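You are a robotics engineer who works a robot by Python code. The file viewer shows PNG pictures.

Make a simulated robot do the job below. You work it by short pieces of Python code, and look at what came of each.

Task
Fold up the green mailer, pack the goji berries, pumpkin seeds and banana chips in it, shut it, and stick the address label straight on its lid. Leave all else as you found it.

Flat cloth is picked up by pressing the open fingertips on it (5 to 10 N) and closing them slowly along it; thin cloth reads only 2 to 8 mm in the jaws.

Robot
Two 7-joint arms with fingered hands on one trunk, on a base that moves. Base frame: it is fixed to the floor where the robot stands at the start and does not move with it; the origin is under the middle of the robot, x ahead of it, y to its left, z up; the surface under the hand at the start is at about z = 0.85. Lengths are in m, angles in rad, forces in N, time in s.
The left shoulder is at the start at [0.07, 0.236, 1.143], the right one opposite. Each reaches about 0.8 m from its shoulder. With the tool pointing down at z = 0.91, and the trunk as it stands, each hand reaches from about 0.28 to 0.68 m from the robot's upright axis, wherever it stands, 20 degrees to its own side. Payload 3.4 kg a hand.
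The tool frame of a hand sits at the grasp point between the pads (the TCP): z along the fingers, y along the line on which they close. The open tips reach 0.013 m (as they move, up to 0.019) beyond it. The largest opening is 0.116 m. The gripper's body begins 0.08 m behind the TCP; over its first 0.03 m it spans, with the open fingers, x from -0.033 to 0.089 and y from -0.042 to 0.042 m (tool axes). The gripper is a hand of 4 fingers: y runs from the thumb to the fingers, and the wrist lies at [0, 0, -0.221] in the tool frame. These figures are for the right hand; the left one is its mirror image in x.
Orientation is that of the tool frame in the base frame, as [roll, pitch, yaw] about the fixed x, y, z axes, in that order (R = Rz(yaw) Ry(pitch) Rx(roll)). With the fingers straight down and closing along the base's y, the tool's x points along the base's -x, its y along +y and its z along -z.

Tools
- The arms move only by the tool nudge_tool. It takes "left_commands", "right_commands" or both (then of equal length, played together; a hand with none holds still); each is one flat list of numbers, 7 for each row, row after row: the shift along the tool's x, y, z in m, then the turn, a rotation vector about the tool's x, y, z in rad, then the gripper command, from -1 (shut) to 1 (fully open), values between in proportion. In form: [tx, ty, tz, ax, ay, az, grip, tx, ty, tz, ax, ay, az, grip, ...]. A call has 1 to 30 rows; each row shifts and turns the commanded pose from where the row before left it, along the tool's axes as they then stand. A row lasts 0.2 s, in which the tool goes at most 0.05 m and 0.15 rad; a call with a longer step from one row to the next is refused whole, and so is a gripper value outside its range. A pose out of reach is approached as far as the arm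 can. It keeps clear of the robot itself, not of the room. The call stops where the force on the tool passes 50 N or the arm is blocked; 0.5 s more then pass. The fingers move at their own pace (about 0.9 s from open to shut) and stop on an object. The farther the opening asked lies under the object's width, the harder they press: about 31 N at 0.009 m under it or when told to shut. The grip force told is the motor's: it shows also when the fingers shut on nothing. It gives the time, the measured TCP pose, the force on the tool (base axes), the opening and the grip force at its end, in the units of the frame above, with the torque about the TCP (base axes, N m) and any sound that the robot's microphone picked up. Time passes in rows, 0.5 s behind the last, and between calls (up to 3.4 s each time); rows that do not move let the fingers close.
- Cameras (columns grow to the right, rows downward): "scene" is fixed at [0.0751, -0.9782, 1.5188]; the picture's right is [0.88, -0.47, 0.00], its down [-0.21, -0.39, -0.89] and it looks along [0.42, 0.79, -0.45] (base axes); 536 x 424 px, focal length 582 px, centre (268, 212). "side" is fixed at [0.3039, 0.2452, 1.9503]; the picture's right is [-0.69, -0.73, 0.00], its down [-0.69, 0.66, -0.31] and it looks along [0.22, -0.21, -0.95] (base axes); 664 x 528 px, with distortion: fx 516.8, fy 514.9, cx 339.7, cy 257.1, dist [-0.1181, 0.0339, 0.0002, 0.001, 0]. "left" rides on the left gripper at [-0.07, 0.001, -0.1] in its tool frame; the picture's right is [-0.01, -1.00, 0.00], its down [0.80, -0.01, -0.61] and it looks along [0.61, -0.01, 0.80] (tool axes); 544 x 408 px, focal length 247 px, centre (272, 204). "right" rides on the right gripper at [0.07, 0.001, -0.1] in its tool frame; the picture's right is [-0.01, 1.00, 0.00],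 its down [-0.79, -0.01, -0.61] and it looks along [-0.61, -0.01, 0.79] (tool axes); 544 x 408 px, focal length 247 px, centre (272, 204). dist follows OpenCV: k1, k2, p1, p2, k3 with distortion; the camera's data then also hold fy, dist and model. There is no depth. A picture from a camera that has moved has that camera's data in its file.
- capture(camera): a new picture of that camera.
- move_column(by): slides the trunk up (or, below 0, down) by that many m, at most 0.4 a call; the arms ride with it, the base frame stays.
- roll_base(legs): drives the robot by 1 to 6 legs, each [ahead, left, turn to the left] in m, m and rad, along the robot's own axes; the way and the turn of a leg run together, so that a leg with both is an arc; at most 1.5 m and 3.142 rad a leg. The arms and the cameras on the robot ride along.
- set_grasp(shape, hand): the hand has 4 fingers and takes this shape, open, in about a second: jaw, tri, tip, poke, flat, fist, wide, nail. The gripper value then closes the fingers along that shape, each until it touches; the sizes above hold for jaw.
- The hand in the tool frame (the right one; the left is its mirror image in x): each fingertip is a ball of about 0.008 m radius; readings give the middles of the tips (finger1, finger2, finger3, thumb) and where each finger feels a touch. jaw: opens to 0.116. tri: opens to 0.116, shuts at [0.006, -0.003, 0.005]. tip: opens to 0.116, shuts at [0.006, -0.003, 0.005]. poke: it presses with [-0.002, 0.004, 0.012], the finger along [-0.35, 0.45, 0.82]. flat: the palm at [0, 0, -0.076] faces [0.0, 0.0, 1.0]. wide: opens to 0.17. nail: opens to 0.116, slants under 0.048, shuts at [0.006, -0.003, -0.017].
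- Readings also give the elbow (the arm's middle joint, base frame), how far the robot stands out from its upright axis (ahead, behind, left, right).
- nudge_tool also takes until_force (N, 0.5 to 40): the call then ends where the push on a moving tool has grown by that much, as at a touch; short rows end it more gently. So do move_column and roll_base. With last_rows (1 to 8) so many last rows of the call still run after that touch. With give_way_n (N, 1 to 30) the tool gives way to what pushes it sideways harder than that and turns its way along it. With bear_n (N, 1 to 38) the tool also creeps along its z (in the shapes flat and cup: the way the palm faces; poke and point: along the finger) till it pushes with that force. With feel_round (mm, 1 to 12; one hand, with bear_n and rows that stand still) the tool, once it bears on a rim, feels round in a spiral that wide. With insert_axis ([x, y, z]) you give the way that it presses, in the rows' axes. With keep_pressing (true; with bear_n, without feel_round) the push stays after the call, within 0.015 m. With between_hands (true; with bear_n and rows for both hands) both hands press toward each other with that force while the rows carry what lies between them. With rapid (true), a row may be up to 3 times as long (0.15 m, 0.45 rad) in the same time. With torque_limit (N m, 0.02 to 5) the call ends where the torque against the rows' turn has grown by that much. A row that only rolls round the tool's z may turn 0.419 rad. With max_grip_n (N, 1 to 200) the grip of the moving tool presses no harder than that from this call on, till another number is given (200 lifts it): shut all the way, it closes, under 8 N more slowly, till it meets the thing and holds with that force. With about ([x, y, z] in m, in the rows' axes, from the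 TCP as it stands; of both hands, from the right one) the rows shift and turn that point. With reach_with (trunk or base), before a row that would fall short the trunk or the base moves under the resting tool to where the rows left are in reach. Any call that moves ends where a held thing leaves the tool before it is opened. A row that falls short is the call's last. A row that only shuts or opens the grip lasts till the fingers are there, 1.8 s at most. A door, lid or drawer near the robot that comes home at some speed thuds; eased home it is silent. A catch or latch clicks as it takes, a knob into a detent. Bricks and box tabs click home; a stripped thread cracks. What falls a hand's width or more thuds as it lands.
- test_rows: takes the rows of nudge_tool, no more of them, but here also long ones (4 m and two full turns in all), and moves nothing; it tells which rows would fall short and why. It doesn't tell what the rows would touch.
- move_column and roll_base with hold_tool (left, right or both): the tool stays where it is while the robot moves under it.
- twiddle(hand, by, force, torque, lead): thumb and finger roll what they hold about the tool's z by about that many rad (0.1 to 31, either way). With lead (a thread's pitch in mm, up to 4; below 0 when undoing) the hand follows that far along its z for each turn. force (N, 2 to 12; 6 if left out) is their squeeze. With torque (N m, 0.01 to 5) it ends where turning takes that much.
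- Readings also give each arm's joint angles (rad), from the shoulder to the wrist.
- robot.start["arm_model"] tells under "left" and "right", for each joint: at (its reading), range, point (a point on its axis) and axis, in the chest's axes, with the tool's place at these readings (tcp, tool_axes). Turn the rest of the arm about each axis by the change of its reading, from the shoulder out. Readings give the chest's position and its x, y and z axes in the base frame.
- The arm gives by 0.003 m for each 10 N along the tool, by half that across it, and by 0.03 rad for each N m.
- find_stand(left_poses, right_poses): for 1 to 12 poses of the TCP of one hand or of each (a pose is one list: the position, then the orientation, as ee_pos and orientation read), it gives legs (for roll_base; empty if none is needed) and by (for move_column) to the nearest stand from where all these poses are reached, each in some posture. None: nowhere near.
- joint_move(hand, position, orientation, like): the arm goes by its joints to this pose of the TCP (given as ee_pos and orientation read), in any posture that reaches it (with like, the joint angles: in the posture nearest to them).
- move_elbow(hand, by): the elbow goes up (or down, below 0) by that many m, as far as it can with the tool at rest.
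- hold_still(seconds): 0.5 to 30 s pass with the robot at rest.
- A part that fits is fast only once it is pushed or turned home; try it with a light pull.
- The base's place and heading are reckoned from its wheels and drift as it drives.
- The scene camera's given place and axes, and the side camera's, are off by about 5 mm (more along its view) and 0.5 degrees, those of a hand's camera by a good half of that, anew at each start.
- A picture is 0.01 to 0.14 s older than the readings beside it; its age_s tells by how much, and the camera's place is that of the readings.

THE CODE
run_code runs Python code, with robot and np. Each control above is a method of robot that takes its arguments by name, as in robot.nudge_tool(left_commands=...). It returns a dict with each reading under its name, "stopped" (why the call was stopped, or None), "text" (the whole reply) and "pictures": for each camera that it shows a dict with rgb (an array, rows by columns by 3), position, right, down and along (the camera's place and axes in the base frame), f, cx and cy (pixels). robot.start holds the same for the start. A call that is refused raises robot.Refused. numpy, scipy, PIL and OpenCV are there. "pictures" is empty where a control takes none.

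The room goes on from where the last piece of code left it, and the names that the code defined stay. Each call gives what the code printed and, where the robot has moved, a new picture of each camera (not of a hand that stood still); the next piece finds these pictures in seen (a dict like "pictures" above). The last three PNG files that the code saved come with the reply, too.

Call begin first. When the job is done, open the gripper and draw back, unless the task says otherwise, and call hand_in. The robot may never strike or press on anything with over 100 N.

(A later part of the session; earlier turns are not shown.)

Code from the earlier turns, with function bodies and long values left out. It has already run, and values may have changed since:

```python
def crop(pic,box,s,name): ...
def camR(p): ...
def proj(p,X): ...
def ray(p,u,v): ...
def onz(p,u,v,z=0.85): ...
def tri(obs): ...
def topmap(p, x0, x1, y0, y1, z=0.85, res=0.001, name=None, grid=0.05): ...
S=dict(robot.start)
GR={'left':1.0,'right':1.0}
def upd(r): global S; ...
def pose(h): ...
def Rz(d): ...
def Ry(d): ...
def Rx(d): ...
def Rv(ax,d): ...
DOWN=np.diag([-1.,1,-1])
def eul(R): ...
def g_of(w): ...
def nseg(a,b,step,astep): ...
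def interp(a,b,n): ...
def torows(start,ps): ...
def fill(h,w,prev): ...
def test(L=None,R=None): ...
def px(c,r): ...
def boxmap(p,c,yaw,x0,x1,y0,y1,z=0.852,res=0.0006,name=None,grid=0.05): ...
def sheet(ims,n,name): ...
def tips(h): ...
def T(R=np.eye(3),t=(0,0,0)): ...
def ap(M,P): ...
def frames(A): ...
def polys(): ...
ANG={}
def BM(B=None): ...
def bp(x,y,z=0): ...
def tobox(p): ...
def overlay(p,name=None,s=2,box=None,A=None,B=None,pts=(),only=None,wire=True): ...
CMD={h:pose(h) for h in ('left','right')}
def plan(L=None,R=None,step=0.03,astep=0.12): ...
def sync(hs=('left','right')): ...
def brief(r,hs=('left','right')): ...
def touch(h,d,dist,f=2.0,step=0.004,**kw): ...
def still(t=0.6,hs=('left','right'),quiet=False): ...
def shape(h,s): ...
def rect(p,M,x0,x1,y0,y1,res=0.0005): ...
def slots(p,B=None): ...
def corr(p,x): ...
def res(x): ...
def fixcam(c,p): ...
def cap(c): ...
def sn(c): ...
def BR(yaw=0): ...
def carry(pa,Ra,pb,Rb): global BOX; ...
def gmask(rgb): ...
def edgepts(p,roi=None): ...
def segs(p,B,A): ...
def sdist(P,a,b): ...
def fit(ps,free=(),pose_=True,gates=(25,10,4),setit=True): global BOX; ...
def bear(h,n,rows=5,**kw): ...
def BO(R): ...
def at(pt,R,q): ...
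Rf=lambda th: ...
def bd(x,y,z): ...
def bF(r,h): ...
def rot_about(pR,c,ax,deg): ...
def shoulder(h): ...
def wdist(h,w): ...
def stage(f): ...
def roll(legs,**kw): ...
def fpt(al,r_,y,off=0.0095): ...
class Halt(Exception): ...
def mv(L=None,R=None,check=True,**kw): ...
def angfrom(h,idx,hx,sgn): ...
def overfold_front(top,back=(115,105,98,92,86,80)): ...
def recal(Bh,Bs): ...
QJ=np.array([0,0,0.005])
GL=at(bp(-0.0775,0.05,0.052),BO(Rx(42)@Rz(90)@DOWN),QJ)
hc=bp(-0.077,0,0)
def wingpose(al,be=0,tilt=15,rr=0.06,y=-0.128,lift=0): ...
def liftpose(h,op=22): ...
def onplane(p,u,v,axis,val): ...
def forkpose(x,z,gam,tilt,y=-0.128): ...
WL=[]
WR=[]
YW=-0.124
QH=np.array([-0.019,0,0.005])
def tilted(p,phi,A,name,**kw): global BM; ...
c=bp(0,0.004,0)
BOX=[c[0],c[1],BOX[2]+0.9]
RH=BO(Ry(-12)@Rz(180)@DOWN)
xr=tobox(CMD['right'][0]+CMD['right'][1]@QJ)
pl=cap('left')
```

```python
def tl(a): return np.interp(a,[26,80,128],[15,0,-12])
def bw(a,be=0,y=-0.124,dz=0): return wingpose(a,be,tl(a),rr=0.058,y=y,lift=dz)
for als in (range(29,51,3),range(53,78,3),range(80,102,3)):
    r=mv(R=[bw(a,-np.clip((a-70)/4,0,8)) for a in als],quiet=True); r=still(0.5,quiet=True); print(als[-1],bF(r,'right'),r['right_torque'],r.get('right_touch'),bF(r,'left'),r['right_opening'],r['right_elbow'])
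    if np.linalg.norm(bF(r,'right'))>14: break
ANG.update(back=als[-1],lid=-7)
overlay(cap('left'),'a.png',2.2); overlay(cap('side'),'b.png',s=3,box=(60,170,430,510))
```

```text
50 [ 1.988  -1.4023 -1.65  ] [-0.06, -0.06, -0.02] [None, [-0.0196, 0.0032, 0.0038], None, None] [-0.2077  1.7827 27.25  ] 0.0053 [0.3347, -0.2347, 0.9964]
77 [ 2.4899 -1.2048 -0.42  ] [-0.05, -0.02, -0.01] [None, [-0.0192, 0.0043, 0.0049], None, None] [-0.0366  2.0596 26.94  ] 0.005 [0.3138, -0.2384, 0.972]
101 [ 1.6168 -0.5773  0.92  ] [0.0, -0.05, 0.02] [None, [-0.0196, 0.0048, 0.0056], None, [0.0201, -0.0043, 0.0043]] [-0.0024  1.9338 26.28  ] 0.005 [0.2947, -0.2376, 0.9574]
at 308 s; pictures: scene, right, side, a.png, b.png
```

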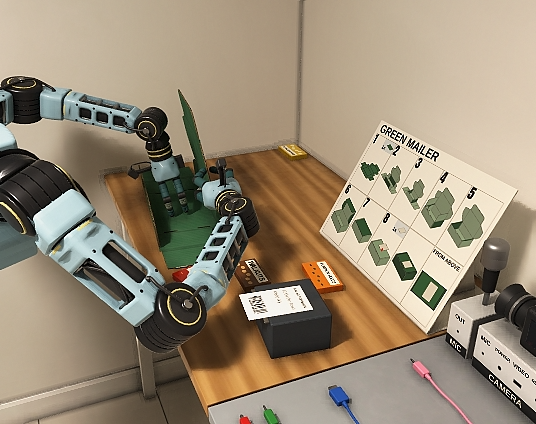

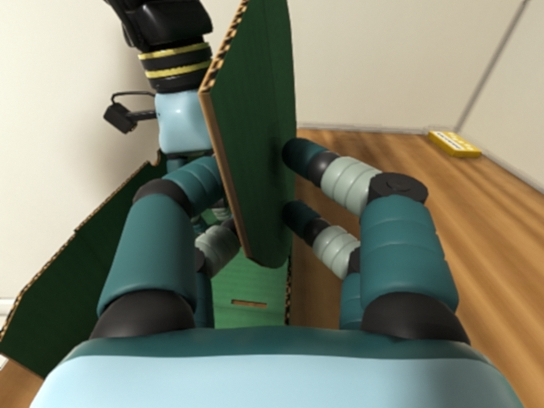

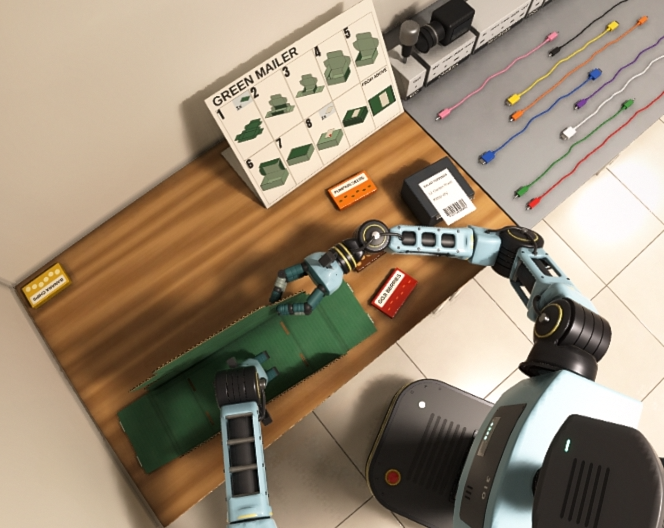

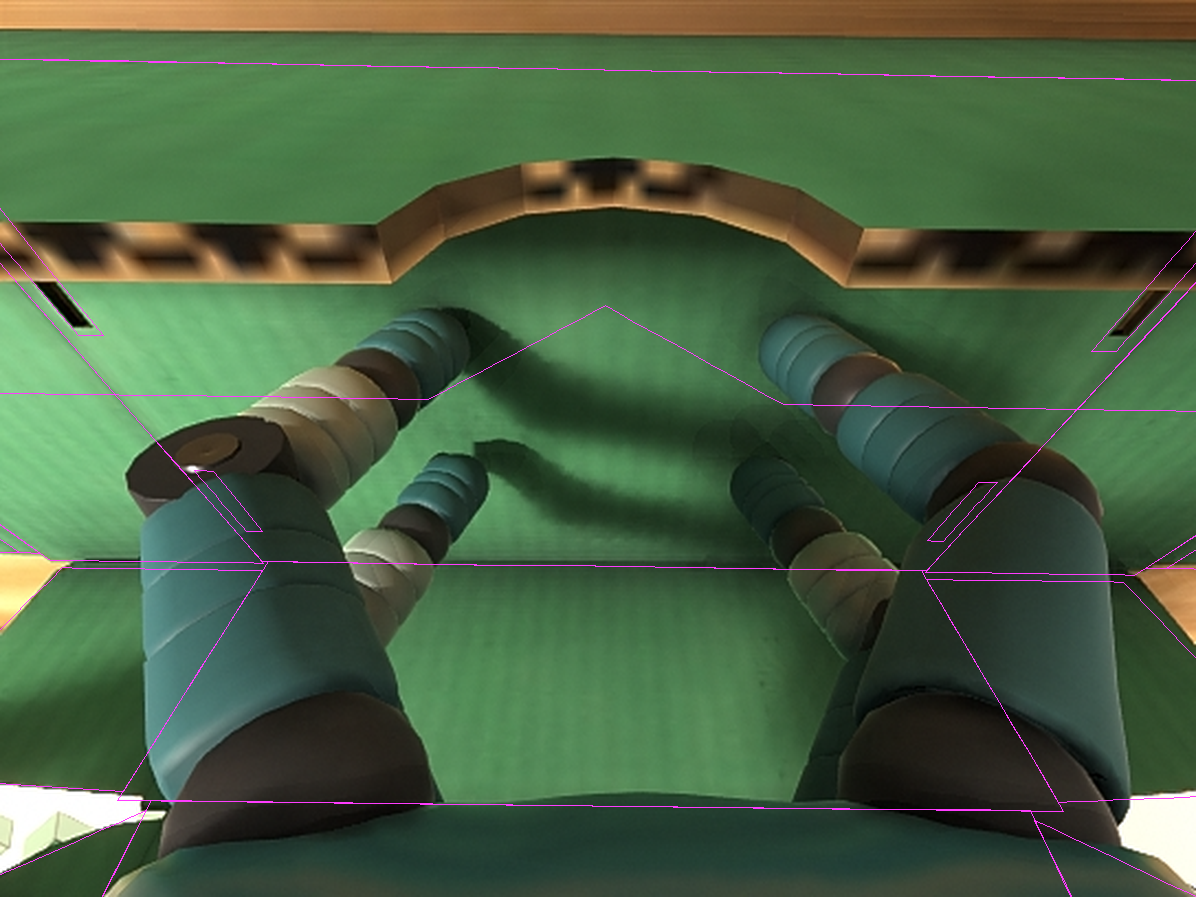

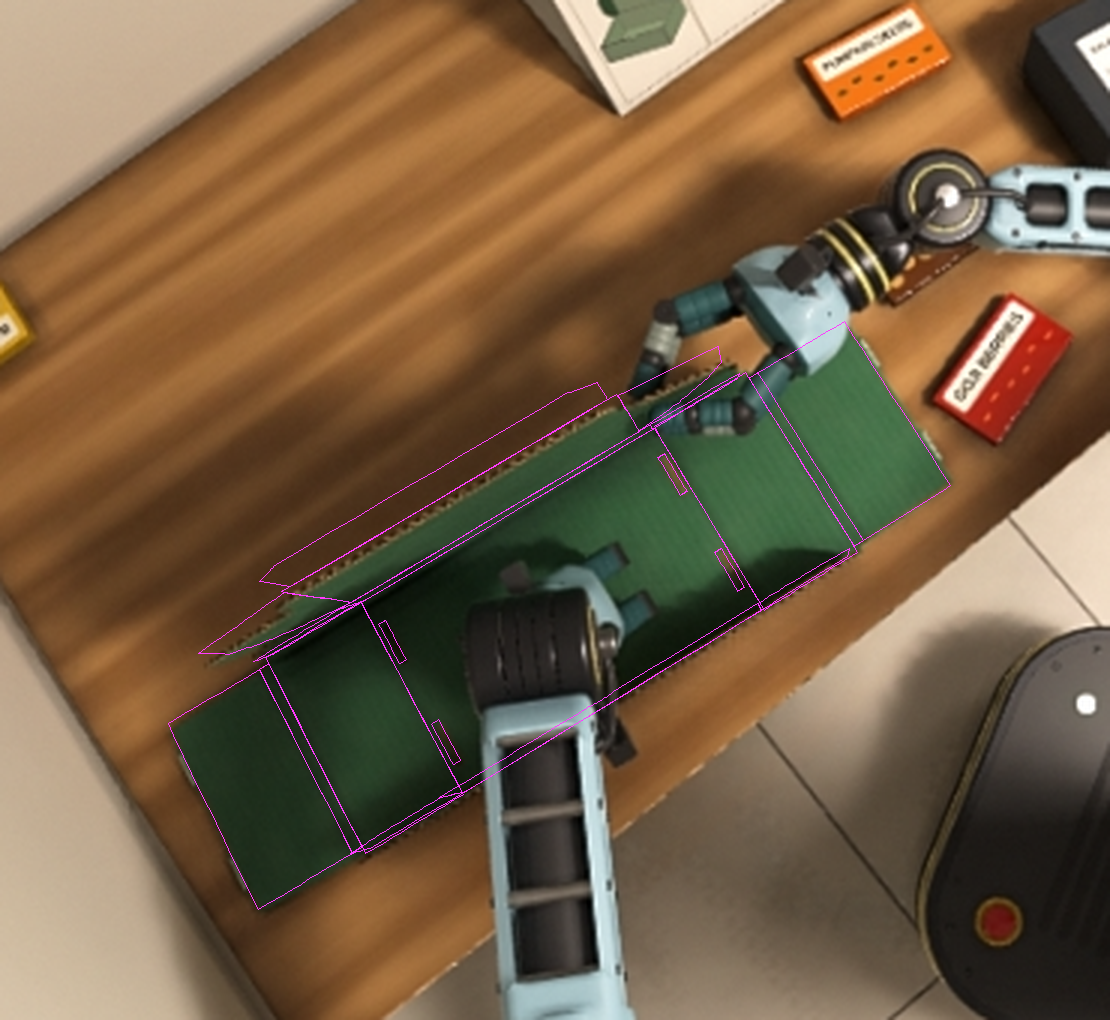

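```python
print(S['right_joint angles'])
r=mv(R=[bw(a,-8-(a-101)*0.5) for a in (104,107,110,113)],quiet=True); r=still(0.5)
r=mv(R=[(None,None,-1)],quiet=True); r=still(0.5)
ANG.update(back=110,lid=-11)
overlay(cap('scene'),'a.png',4,box=(90,60,330,300)); overlay(cap('side'),'b.png',s=3,box=(60,170,430,510)); print(S['right_joint angles'])
```

```text
[0.305, 0.757, -0.384, 1.768, -0.983, 0.672, -2.916]
t=309.9
 l p=[0.4971 0.33   0.8711] box=[-0.0104  0.0023  0.0196] o=[179.9 -11.4 -10.9] F=[0.1, 2.5, 26.7] T=[-0.01, 0.53, 0.03] open=0.0597 gf=0.0 elbow=[0.19 0.48 1.15]
 r p=[0.5172 0.1905 0.9829] box=[ 0.0355 -0.1309  0.1314] o=[ 97.9 -80.7 169.4] F=[2.4, 0.0, 0.4] T=[-0.01, -0.14, -0.05] open=0.0051 gf=0.1 elbow=[ 0.28 -0.24  0.95]
  left_mean force: [0.46, 1.29, 26.04]
  left_still pressing with: 26
  left_touch: [[-0.0231, 0.0414, 0.0136], None, None, [-0.0228, -0.0426, 0.0131]]
  right_mean force: [2.21, -0.47, 1.17]
  right_touch: [None, [-0.0196, 0.006, 0.0064], None, [0.0206, -0.0041, 0.0031]]
t=311.3
 l p=[0.4974 0.3302 0.8704] box=[-0.0101  0.0026  0.0189] o=[-179.9  -11.5  -11.2] F=[1.2, 0.3, 26.9] T=[0.1, 0.52, -0.11] open=0.0596 gf=0.0 elbow=[0.19 0.48 1.15]
 r p=[0.5157 0.1933 0.9822] box=[ 0.0335 -0.1285  0.1307] o=[ 97.7 -80.6 169.5] F=[2.4, 2.0, 2.0] T=[-0.01, -0.15, -0.05] open=0.0046 gf=31.2 elbow=[ 0.29 -0.24  0.95]
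  left_mean force: [0.78, 0.78, 26.76]
  left_still pressing with: 26
  left_touch: [[-0.0236, 0.042, 0.0126], None, None, [-0.0237, -0.0409, 0.0125]]
  right_mean force: [2.29, 2.06, 2.23]
  right_touch: [[0.0177, -0.0001, 0.0046], [-0.0189, 0.0062, 0.0043], [-0.0182, 0.0018, 0.0025], [0.0192, -0.0024, 0.0022]]
[0.26, 0.719, -0.34, 1.806, -1.059, 0.73, -2.978]
at 311 s; pictures: scene, right, side, a.png, b.png
```

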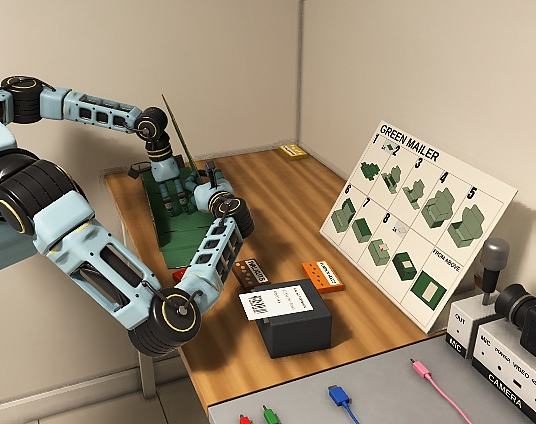

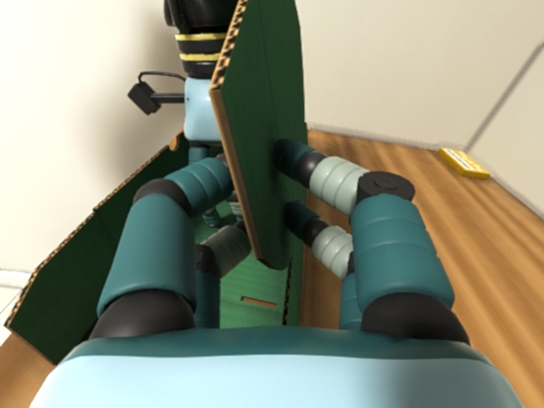

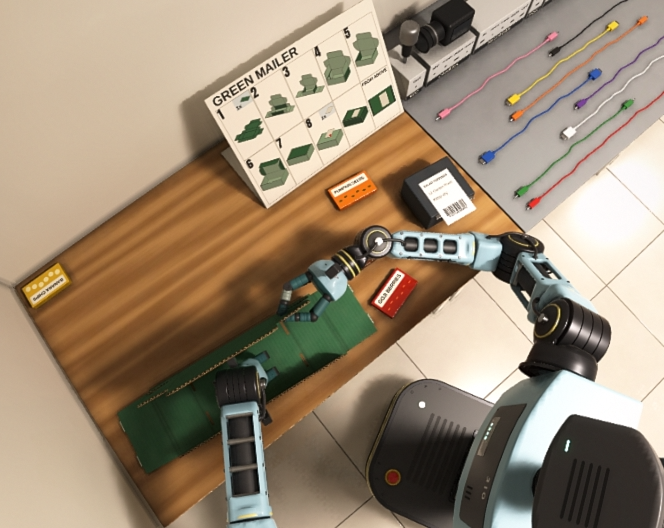

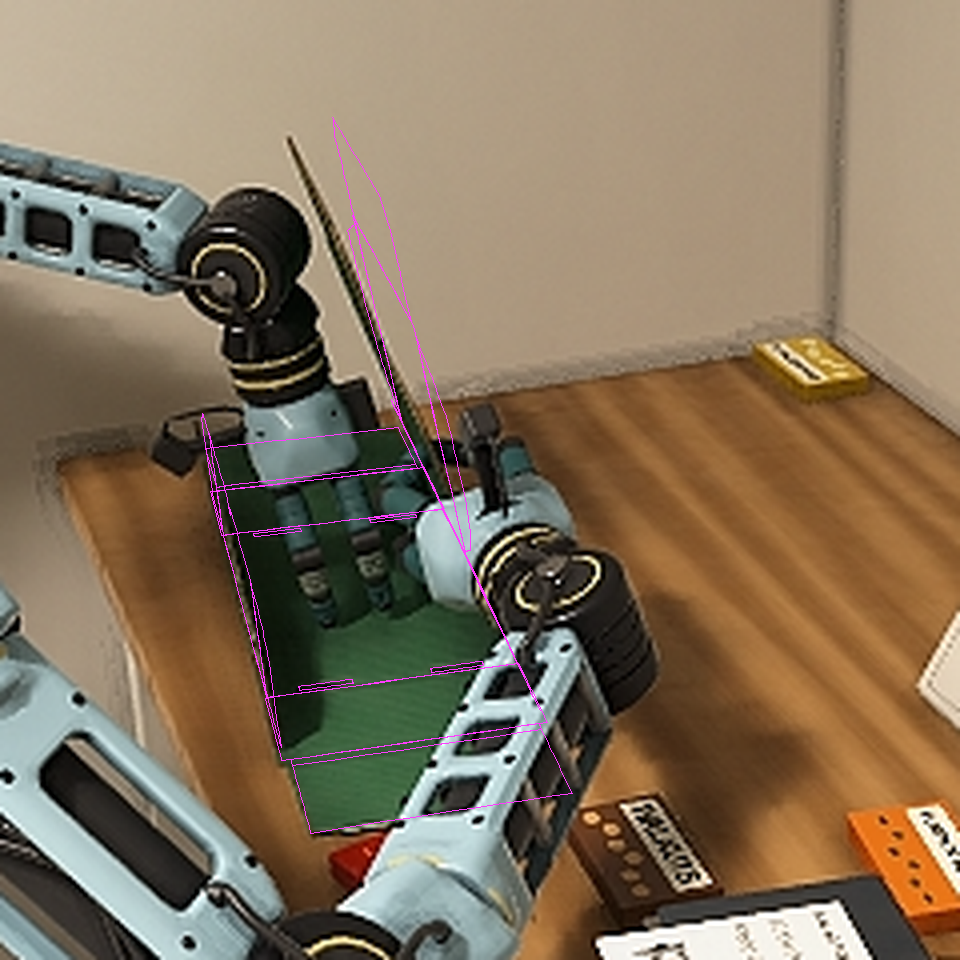

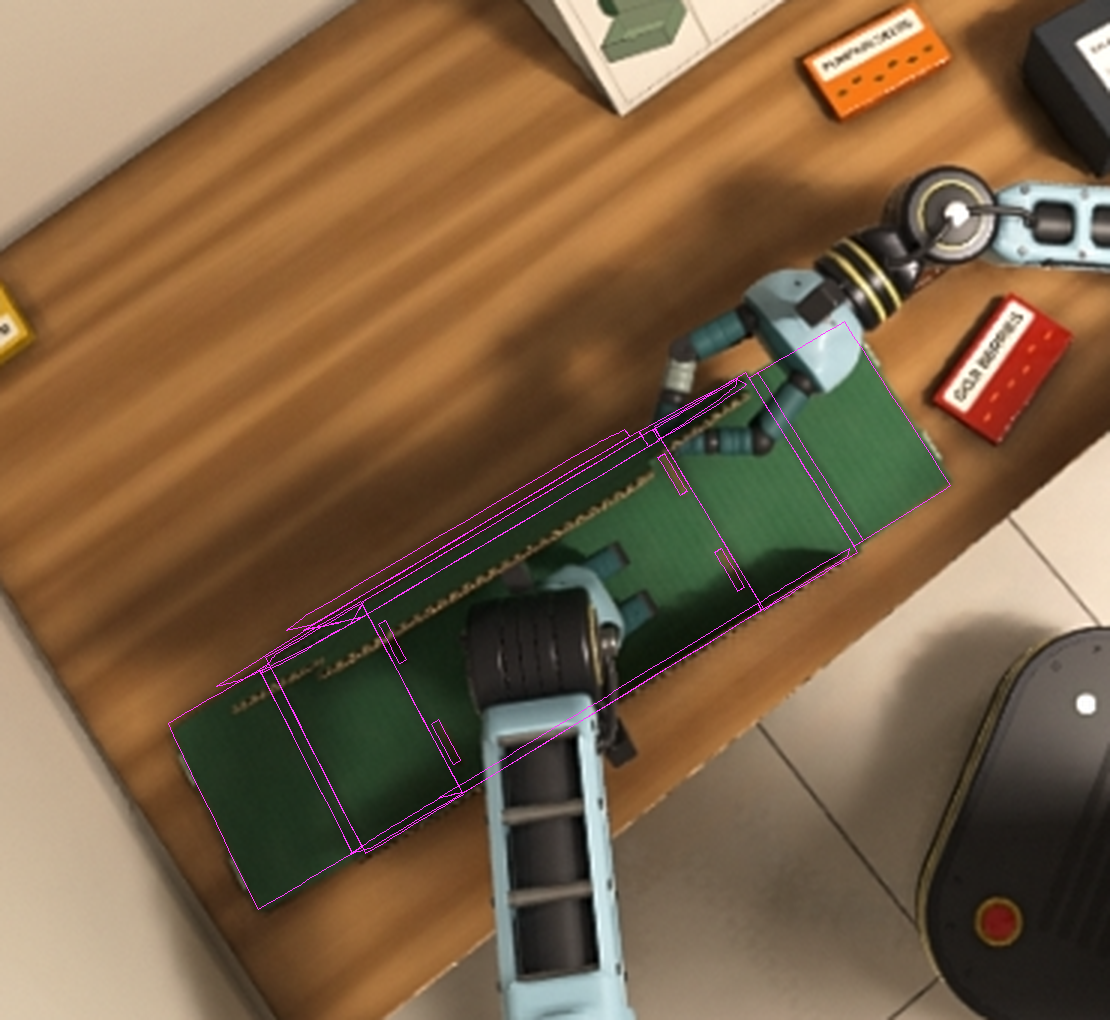

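```python
r=mv(R=[(CMD['right'][0]+[0,0,-0.0018],None)],quiet=True); r=still(0.5,['right'])
sync(['left']); p0=CMD['left'][0]
r=mv(L=[(p0+bd(-0.003,0,0.012),None)],step=0.004,quiet=True); r=still(0.5,['right'])
r=mv(L=[(p0+bd(-0.027,0,0.082),None),(p0+bd(-0.13,0.02,0.13),None),(p0+bd(-0.19,0.03,0.14),BO(Rz(180)@DOWN))],step=0.015); r=still(0.5); print(S['stands out'])
overlay(cap('scene'),'a.png',4,box=(90,60,330,300)); overlay(cap('side'),'b.png',s=3,box=(60,170,430,510))
```

```text
t=312.4
 r p=[0.5164 0.1935 0.982 ] box=[ 0.0341 -0.1281  0.1305] o=[ 97.2 -80.4 170.1] F=[1.3, 0.9, 6.7] T=[-0.03, -0.17, -0.06] open=0.0047 gf=31.1 elbow=[ 0.28 -0.23  0.95]
  left_mean force: [1.31, 0.54, 25.36]
  left_still pressing with: 26
  left_touch: [[-0.022, 0.0417, 0.0131], None, None, [-0.0232, -0.0419, 0.0127]]
  right_mean force: [0.77, 1.52, 6.37]
  right_touch: [[0.0185, -0.0003, 0.0035], [-0.0196, 0.0056, 0.0036], [-0.0178, 0.0017, 0.0016], [0.0188, -0.004, 0.0026]]
!! left off by 0.0115 m 0.7 deg [ 0.0007 -0.0004 -0.0115]
t=314.6
 l p=[0.495  0.3302 0.8707] box=[-0.0125  0.0021  0.0192] o=[-179.8  -12.   -10.9] F=[1.1, 0.7, 2.5] T=[0.02, 0.01, -0.01] open=0.0597 gf=0.1 elbow=[0.19 0.48 1.15]
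  left_touch: [[-0.0231, 0.042, 0.0139], None, None, [-0.023, -0.0431, 0.013]]
  right_touch: [[0.0179, 0.0005, 0.0043], [-0.0195, 0.0049, 0.0035], [-0.0183, 0.0022, 0.0026], [0.0189, -0.0026, 0.0021]]
t=315.1
 r p=[0.5166 0.1936 0.9819] box=[ 0.0343 -0.128   0.1304] o=[ 96.9 -80.5 170.5] F=[-0.8, 0.0, 8.7] T=[-0.03, -0.16, -0.08] open=0.0046 gf=30.7 elbow=[ 0.28 -0.23  0.95]
  left_mean force: [0.25, 0.28, 2.35]
  left_touch: [[-0.0226, 0.042, 0.0139], None, None, None]
  right_mean force: [-0.53, -0.54, 8.76]
  right_touch: [[0.0175, 0.0004, 0.0029], [-0.0191, 0.0047, 0.0042], [-0.0176, 0.0015, 0.0024], [0.0186, -0.0033, 0.0022]]
t=319.5
 l p=[0.3153 0.3969 1.0109] box=[-0.2015  0.034   0.1594] o=[179.7   0.  -10.9] F=[-0.3, -0.2, 0.6] T=[-0.02, 0.02, -0.02] open=0.0595 gf=0.0 elbow=[0.06 0.57 1.21]
  right_touch: [[0.0181, 0.0001, 0.0044], [-0.0188, 0.0051, 0.0044], [-0.018, 0.002, 0.0023], [0.0182, -0.0031, 0.0025]]
t=320.0
 l p=[0.3144 0.3973 1.0118] box=[-0.2025  0.0342  0.1603] o=[179.7   0.1 -10.9] F=[0.2, 0.1, 0.3] T=[0.01, 0.01, 0.01] open=0.0595 gf=0.1 elbow=[0.06 0.57 1.21]
 r p=[0.5164 0.1938 0.9818] box=[ 0.0341 -0.1278  0.1303] o=[ 96.7 -80.4 170.7] F=[-0.5, -1.4, 9.1] T=[0.02, -0.18, -0.06] open=0.0046 gf=31.0 elbow=[ 0.28 -0.23  0.95]
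  left_mean force: [0.29, 0.39, -0.25]
  right_mean force: [-0.88, -1.85, 9.32]
  right_touch: [[0.0178, -0.0003, 0.0041], [-0.0183, 0.0047, 0.0042], [-0.0185, 0.0018, 0.0022], [0.0187, -0.0027, 0.002]]
[0.567, 0.263, 0.485, 0.484]
at 320 s; pictures: scene, left, side, a.png, b.png
```

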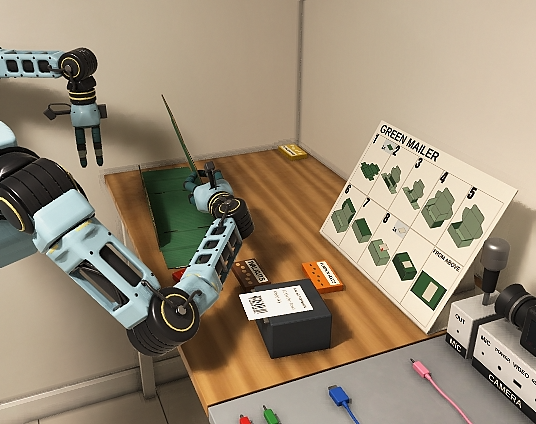

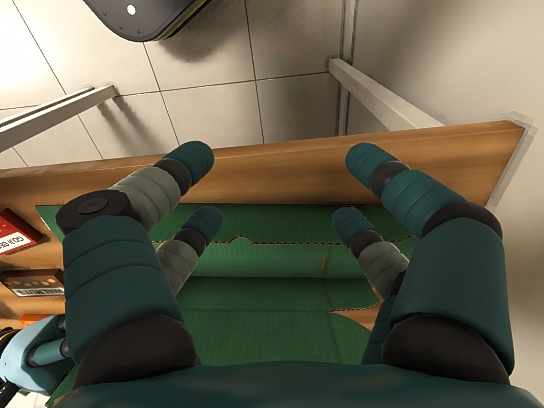

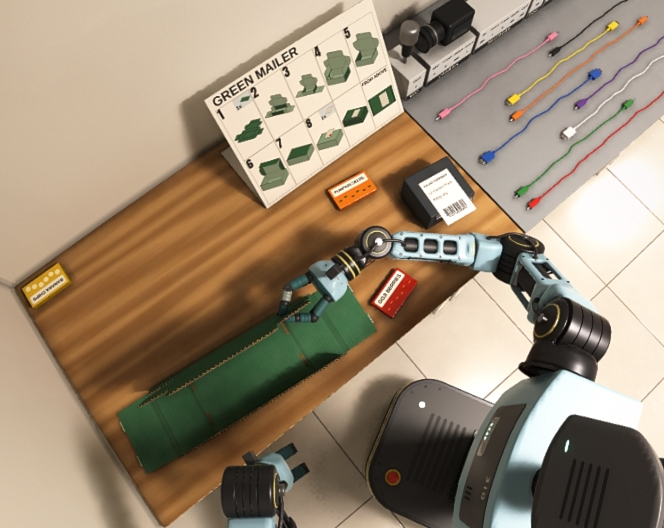

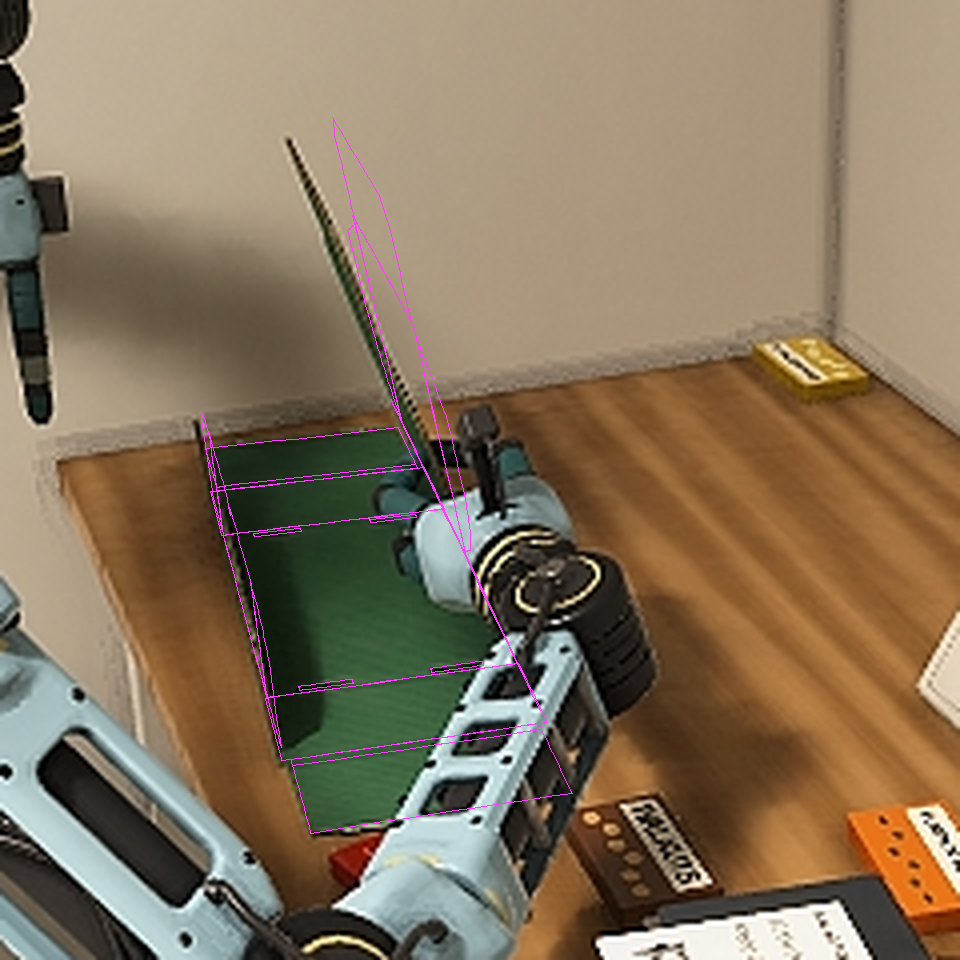

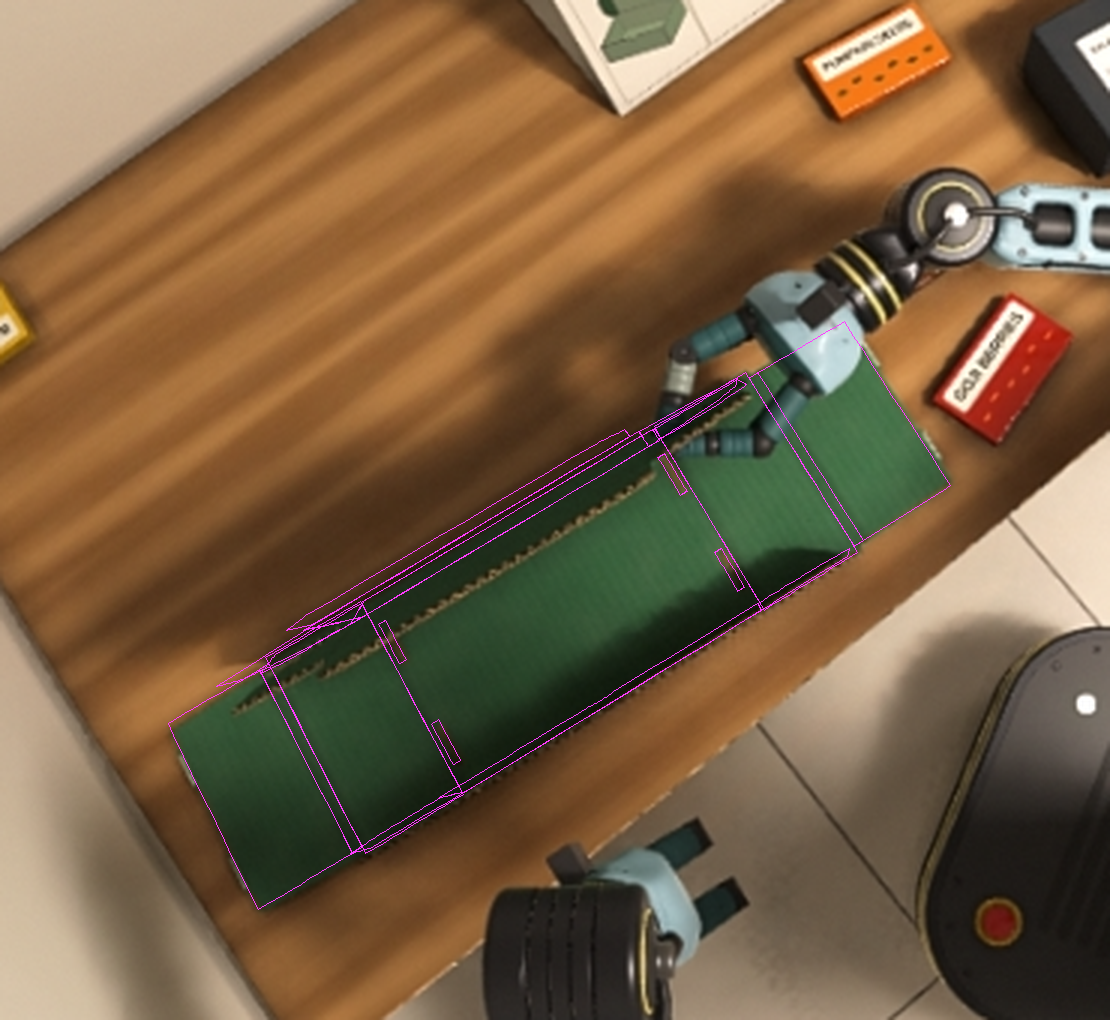

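```python
def unpress(h,dz=0.02):
    r=upd(robot.nudge_tool(**{h+'_commands':torows(CMD[h],interp(CMD[h],(CMD[h][0]+[0,0,dz],CMD[h][1],GR[h]),3))})); still(0.5,quiet=True); sync([h])
def pz(a,g): a,g=np.radians([a,g]); return np.array([0.077*np.cos(a)+0.058*np.cos(g),0,0.077*np.sin(a)+0.058*np.sin(g)])
pR0,RR0=CMD['right']
def step_to(lst):
    r=mv(R=[(pR0+bd(*(pz(a,g)-pz(107,107))),RR0) for a,g in lst],quiet=True,step=0.004); r=still(0.5,quiet=True); print(lst[-1],bF(r,'right'),r['right_torque'],tobox(r['right_ee_pos']),r['right_elbow'])
step_to([(110,109),(113,111),(116,113)])
step_to([(119,115),(122,117)])
ANG.update(back=121,lid=-3)
overlay(cap('scene'),'a.png',4,box=(90,60,330,300)); overlay(cap('left'),'b.png',s=2.4); overlay(cap('right'),'c.png',s=2.2)
```

```text
(116, 113) [ 1.4474 -1.9839  8.21  ] [-0.01, -0.45, -0.06] [ 0.0183 -0.1285  0.1235] [0.2715, -0.2389, 0.9451]
(122, 117) [ 1.3107 -3.4556  8.67  ] [-0.04, -0.51, -0.06] [ 0.0084 -0.1289  0.1176] [0.2675, -0.2361, 0.9339]
at 324 s; pictures: scene, right, side, a.png, b.png, c.png
```

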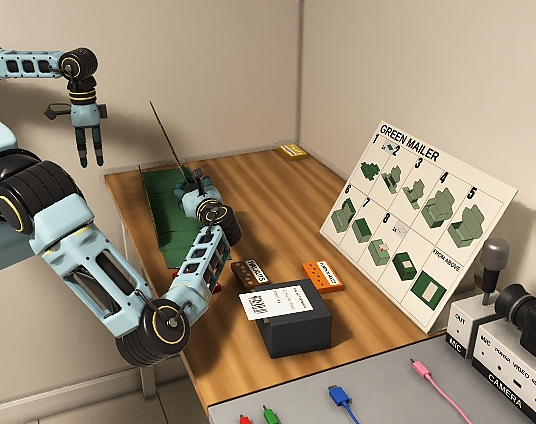

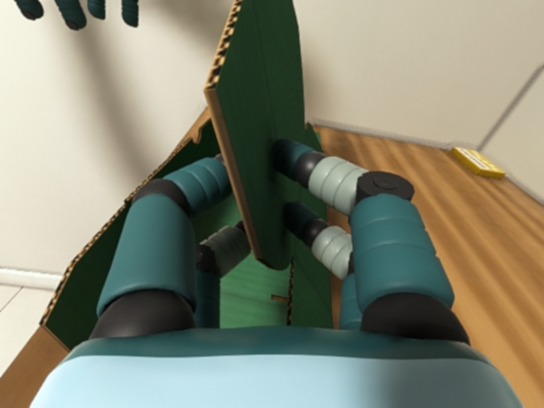

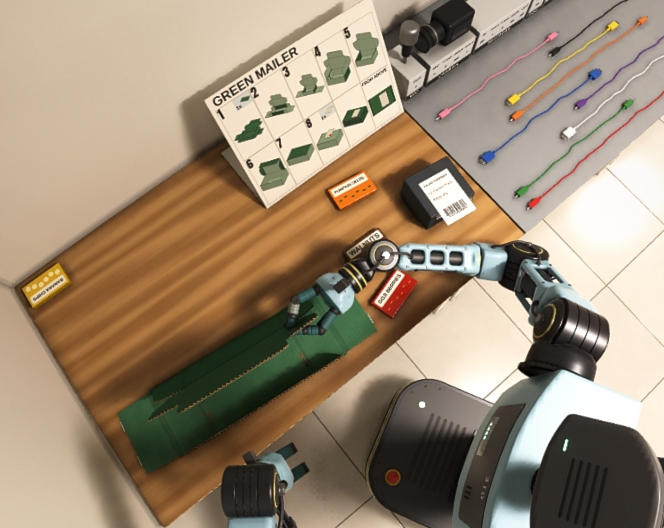

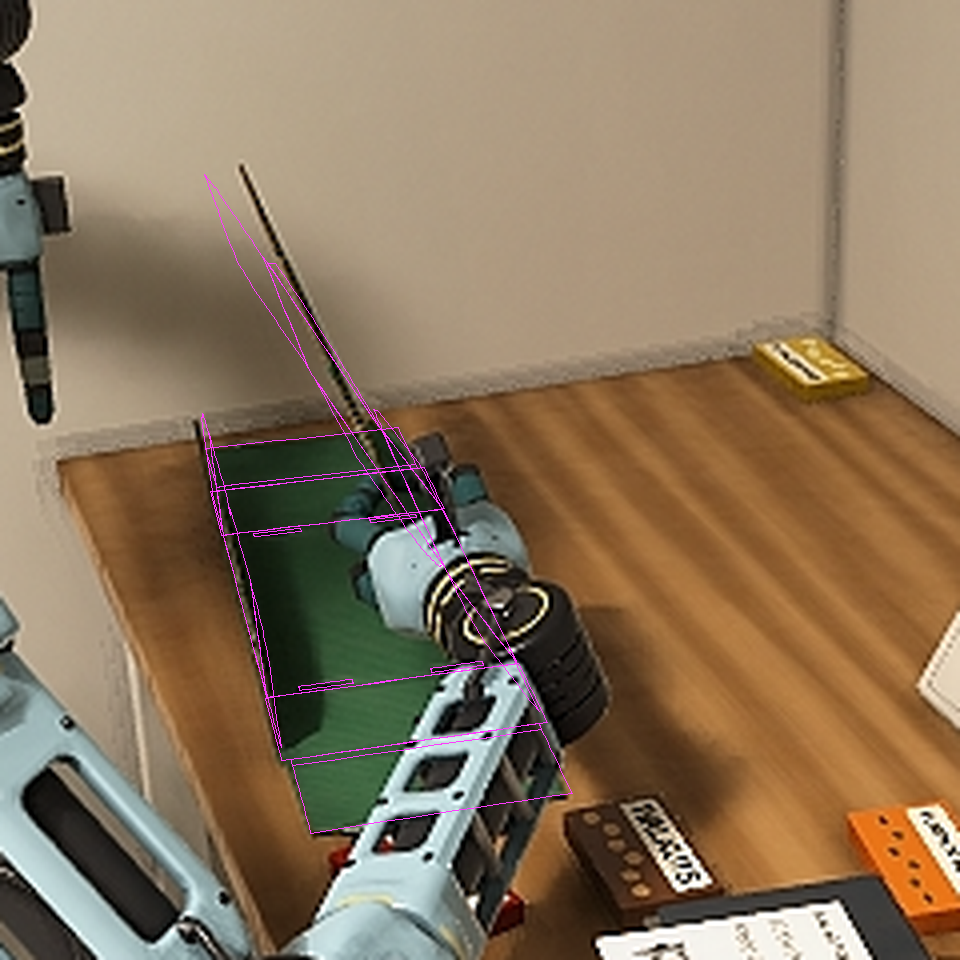

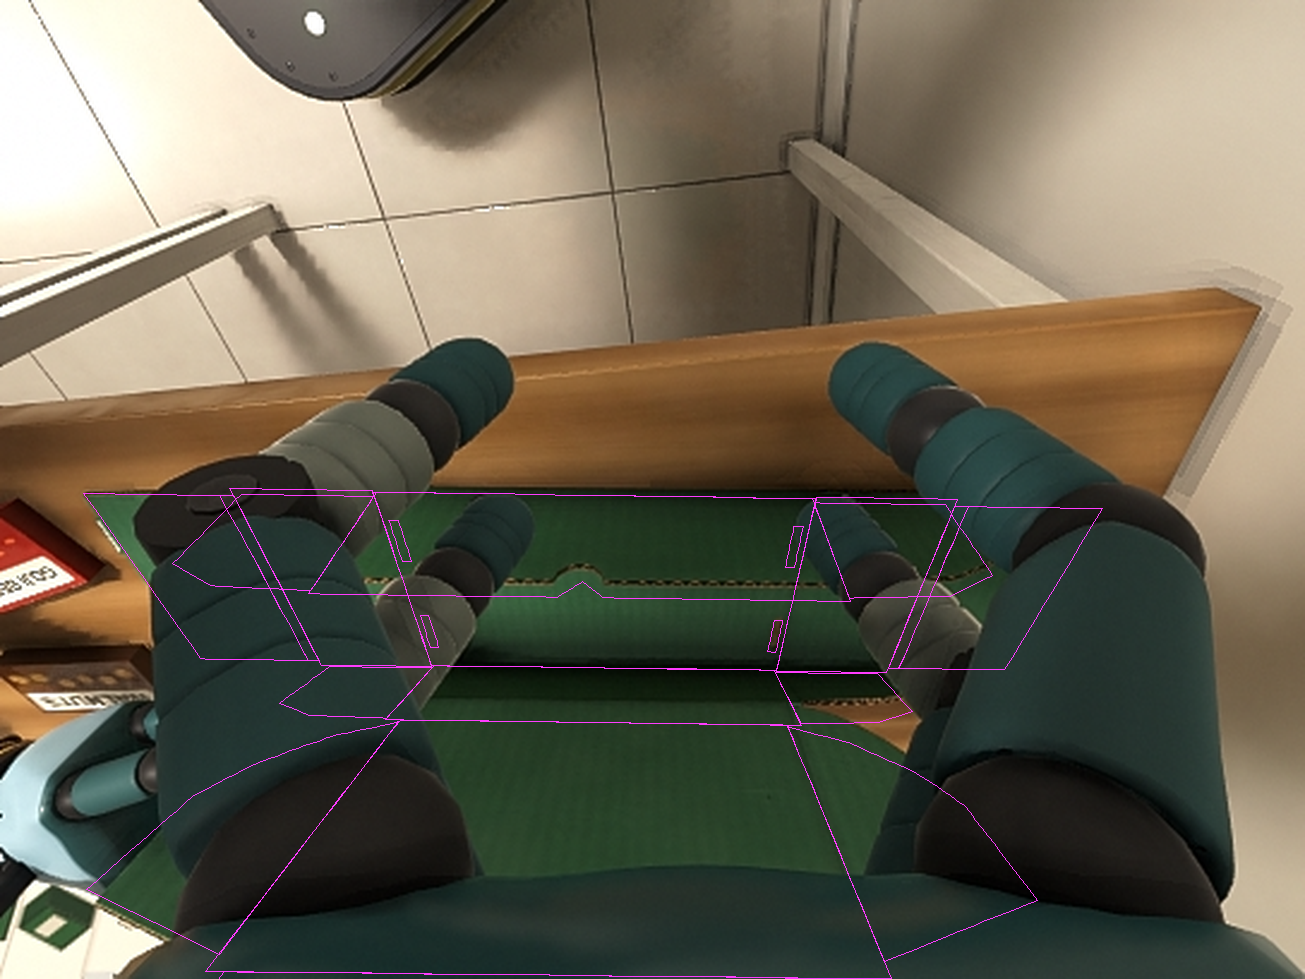

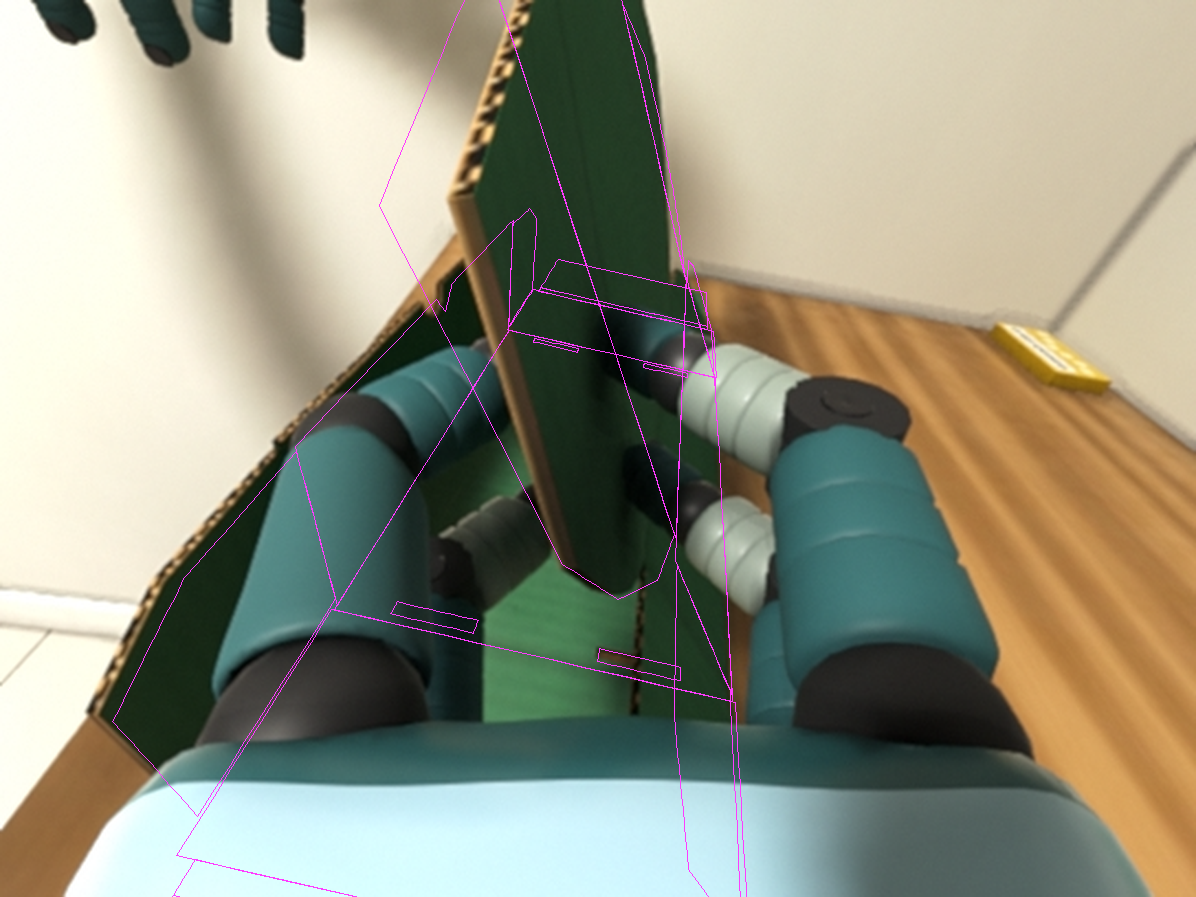

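```python
def ang_from_px(p,u,v,key,pt,panel,A=None,rng=(-30,200)):
    A=dict(ANG if A is None else A); best=[]
    for a in np.arange(rng[0],rng[1],0.25):
        A[key]=a; M=BM()@frames(A)[panel]
        if np.ndim(pt)==1: e=np.linalg.norm(proj(p,ap(M,pt))-[u,v])
        else:
            q=proj(p,ap(M,np.array(pt))); e=sdist(np.array([[u,v]]),q[:1],q[1:])[0]
        best.append((e,a))
    return min(best)
pl=cap('left')
print(ang_from_px(pl,700/2.4,697/2.4,'back',[[0.077,-0.11,0.001],[0.077,0.11,0.001]],'back',rng=(90,150)), ang_from_px(pl,700/2.4,583/2.4,'front',[[0.077,-0.11,0],[0.077,0.11,0]],'front',rng=(60,110)))
step_to([(119,115),(116,113),(113,111),(110,109),(107,107)])
W=[(pR0+bd(*(pz(a,g)-pz(107,107)))+[0,0,0.0018*min(1,(107-a)/8)],Rv(bd(0,1,0),(107-a)*0.6)@RR0) for a,g in [(104,104),(101,101),(98,98),(95,95),(92,92)]]
r=mv(R=W,quiet=True); r=still(0.5,['right'])
r=mv(R=[(None,None,g_of(0.03))],quiet=True); r=still(0.8,['right'])
ANG.update(back=92,lid=0,front=83)
overlay(cap('scene'),'a.png',4,box=(90,60,330,300)); overlay(cap('left'),'b.png',s=2.4); overlay(cap('right'),'c.png',s=2.2)
```

```text
(np.float64(0.05307428016281121), np.float64(131.75)) (np.float64(0.10529253743539399), np.float64(81.0))
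(107, 107) [-2.6596 -2.4416  9.33  ] [0.05, -0.04, -0.03] [ 0.0344 -0.1293  0.1306] [0.2807, -0.227, 0.9384]
t=328.8
 r p=[0.5472 0.1872 0.9881] box=[ 0.0656 -0.1286  0.1366] o=[ -9.5 -89.8 -83.3] F=[-1.3, 0.3, 2.2] T=[0.09, 0.03, 0.0] open=0.0042 gf=31.0 elbow=[ 0.3  -0.22  0.94]
  left_mean force: [0.38, -0.2, -0.19]
  right_mean force: [-0.75, 0.55, 2.83]
  right_touch: [[0.0171, -0.0001, 0.0044], [-0.0183, 0.0033, 0.003], [-0.0178, -0.0005, 0.0034], [0.0203, -0.0028, 0.0019]]
t=330.9
 r p=[0.5508 0.1854 0.988 ] box=[ 0.0694 -0.1296  0.1365] o=[ 94.1 -90.  173. ] F=[0.0, 0.6, -0.4] T=[-0.01, -0.03, -0.01] open=0.0319 gf=0.0 elbow=[ 0.3  -0.22  0.95]
  left_mean force: [0.07, -0.21, -0.02]
  right_mean force: [-0.16, -0.04, 0.05]
at 331 s; pictures: scene, right, side, a.png, b.png, c.png
```

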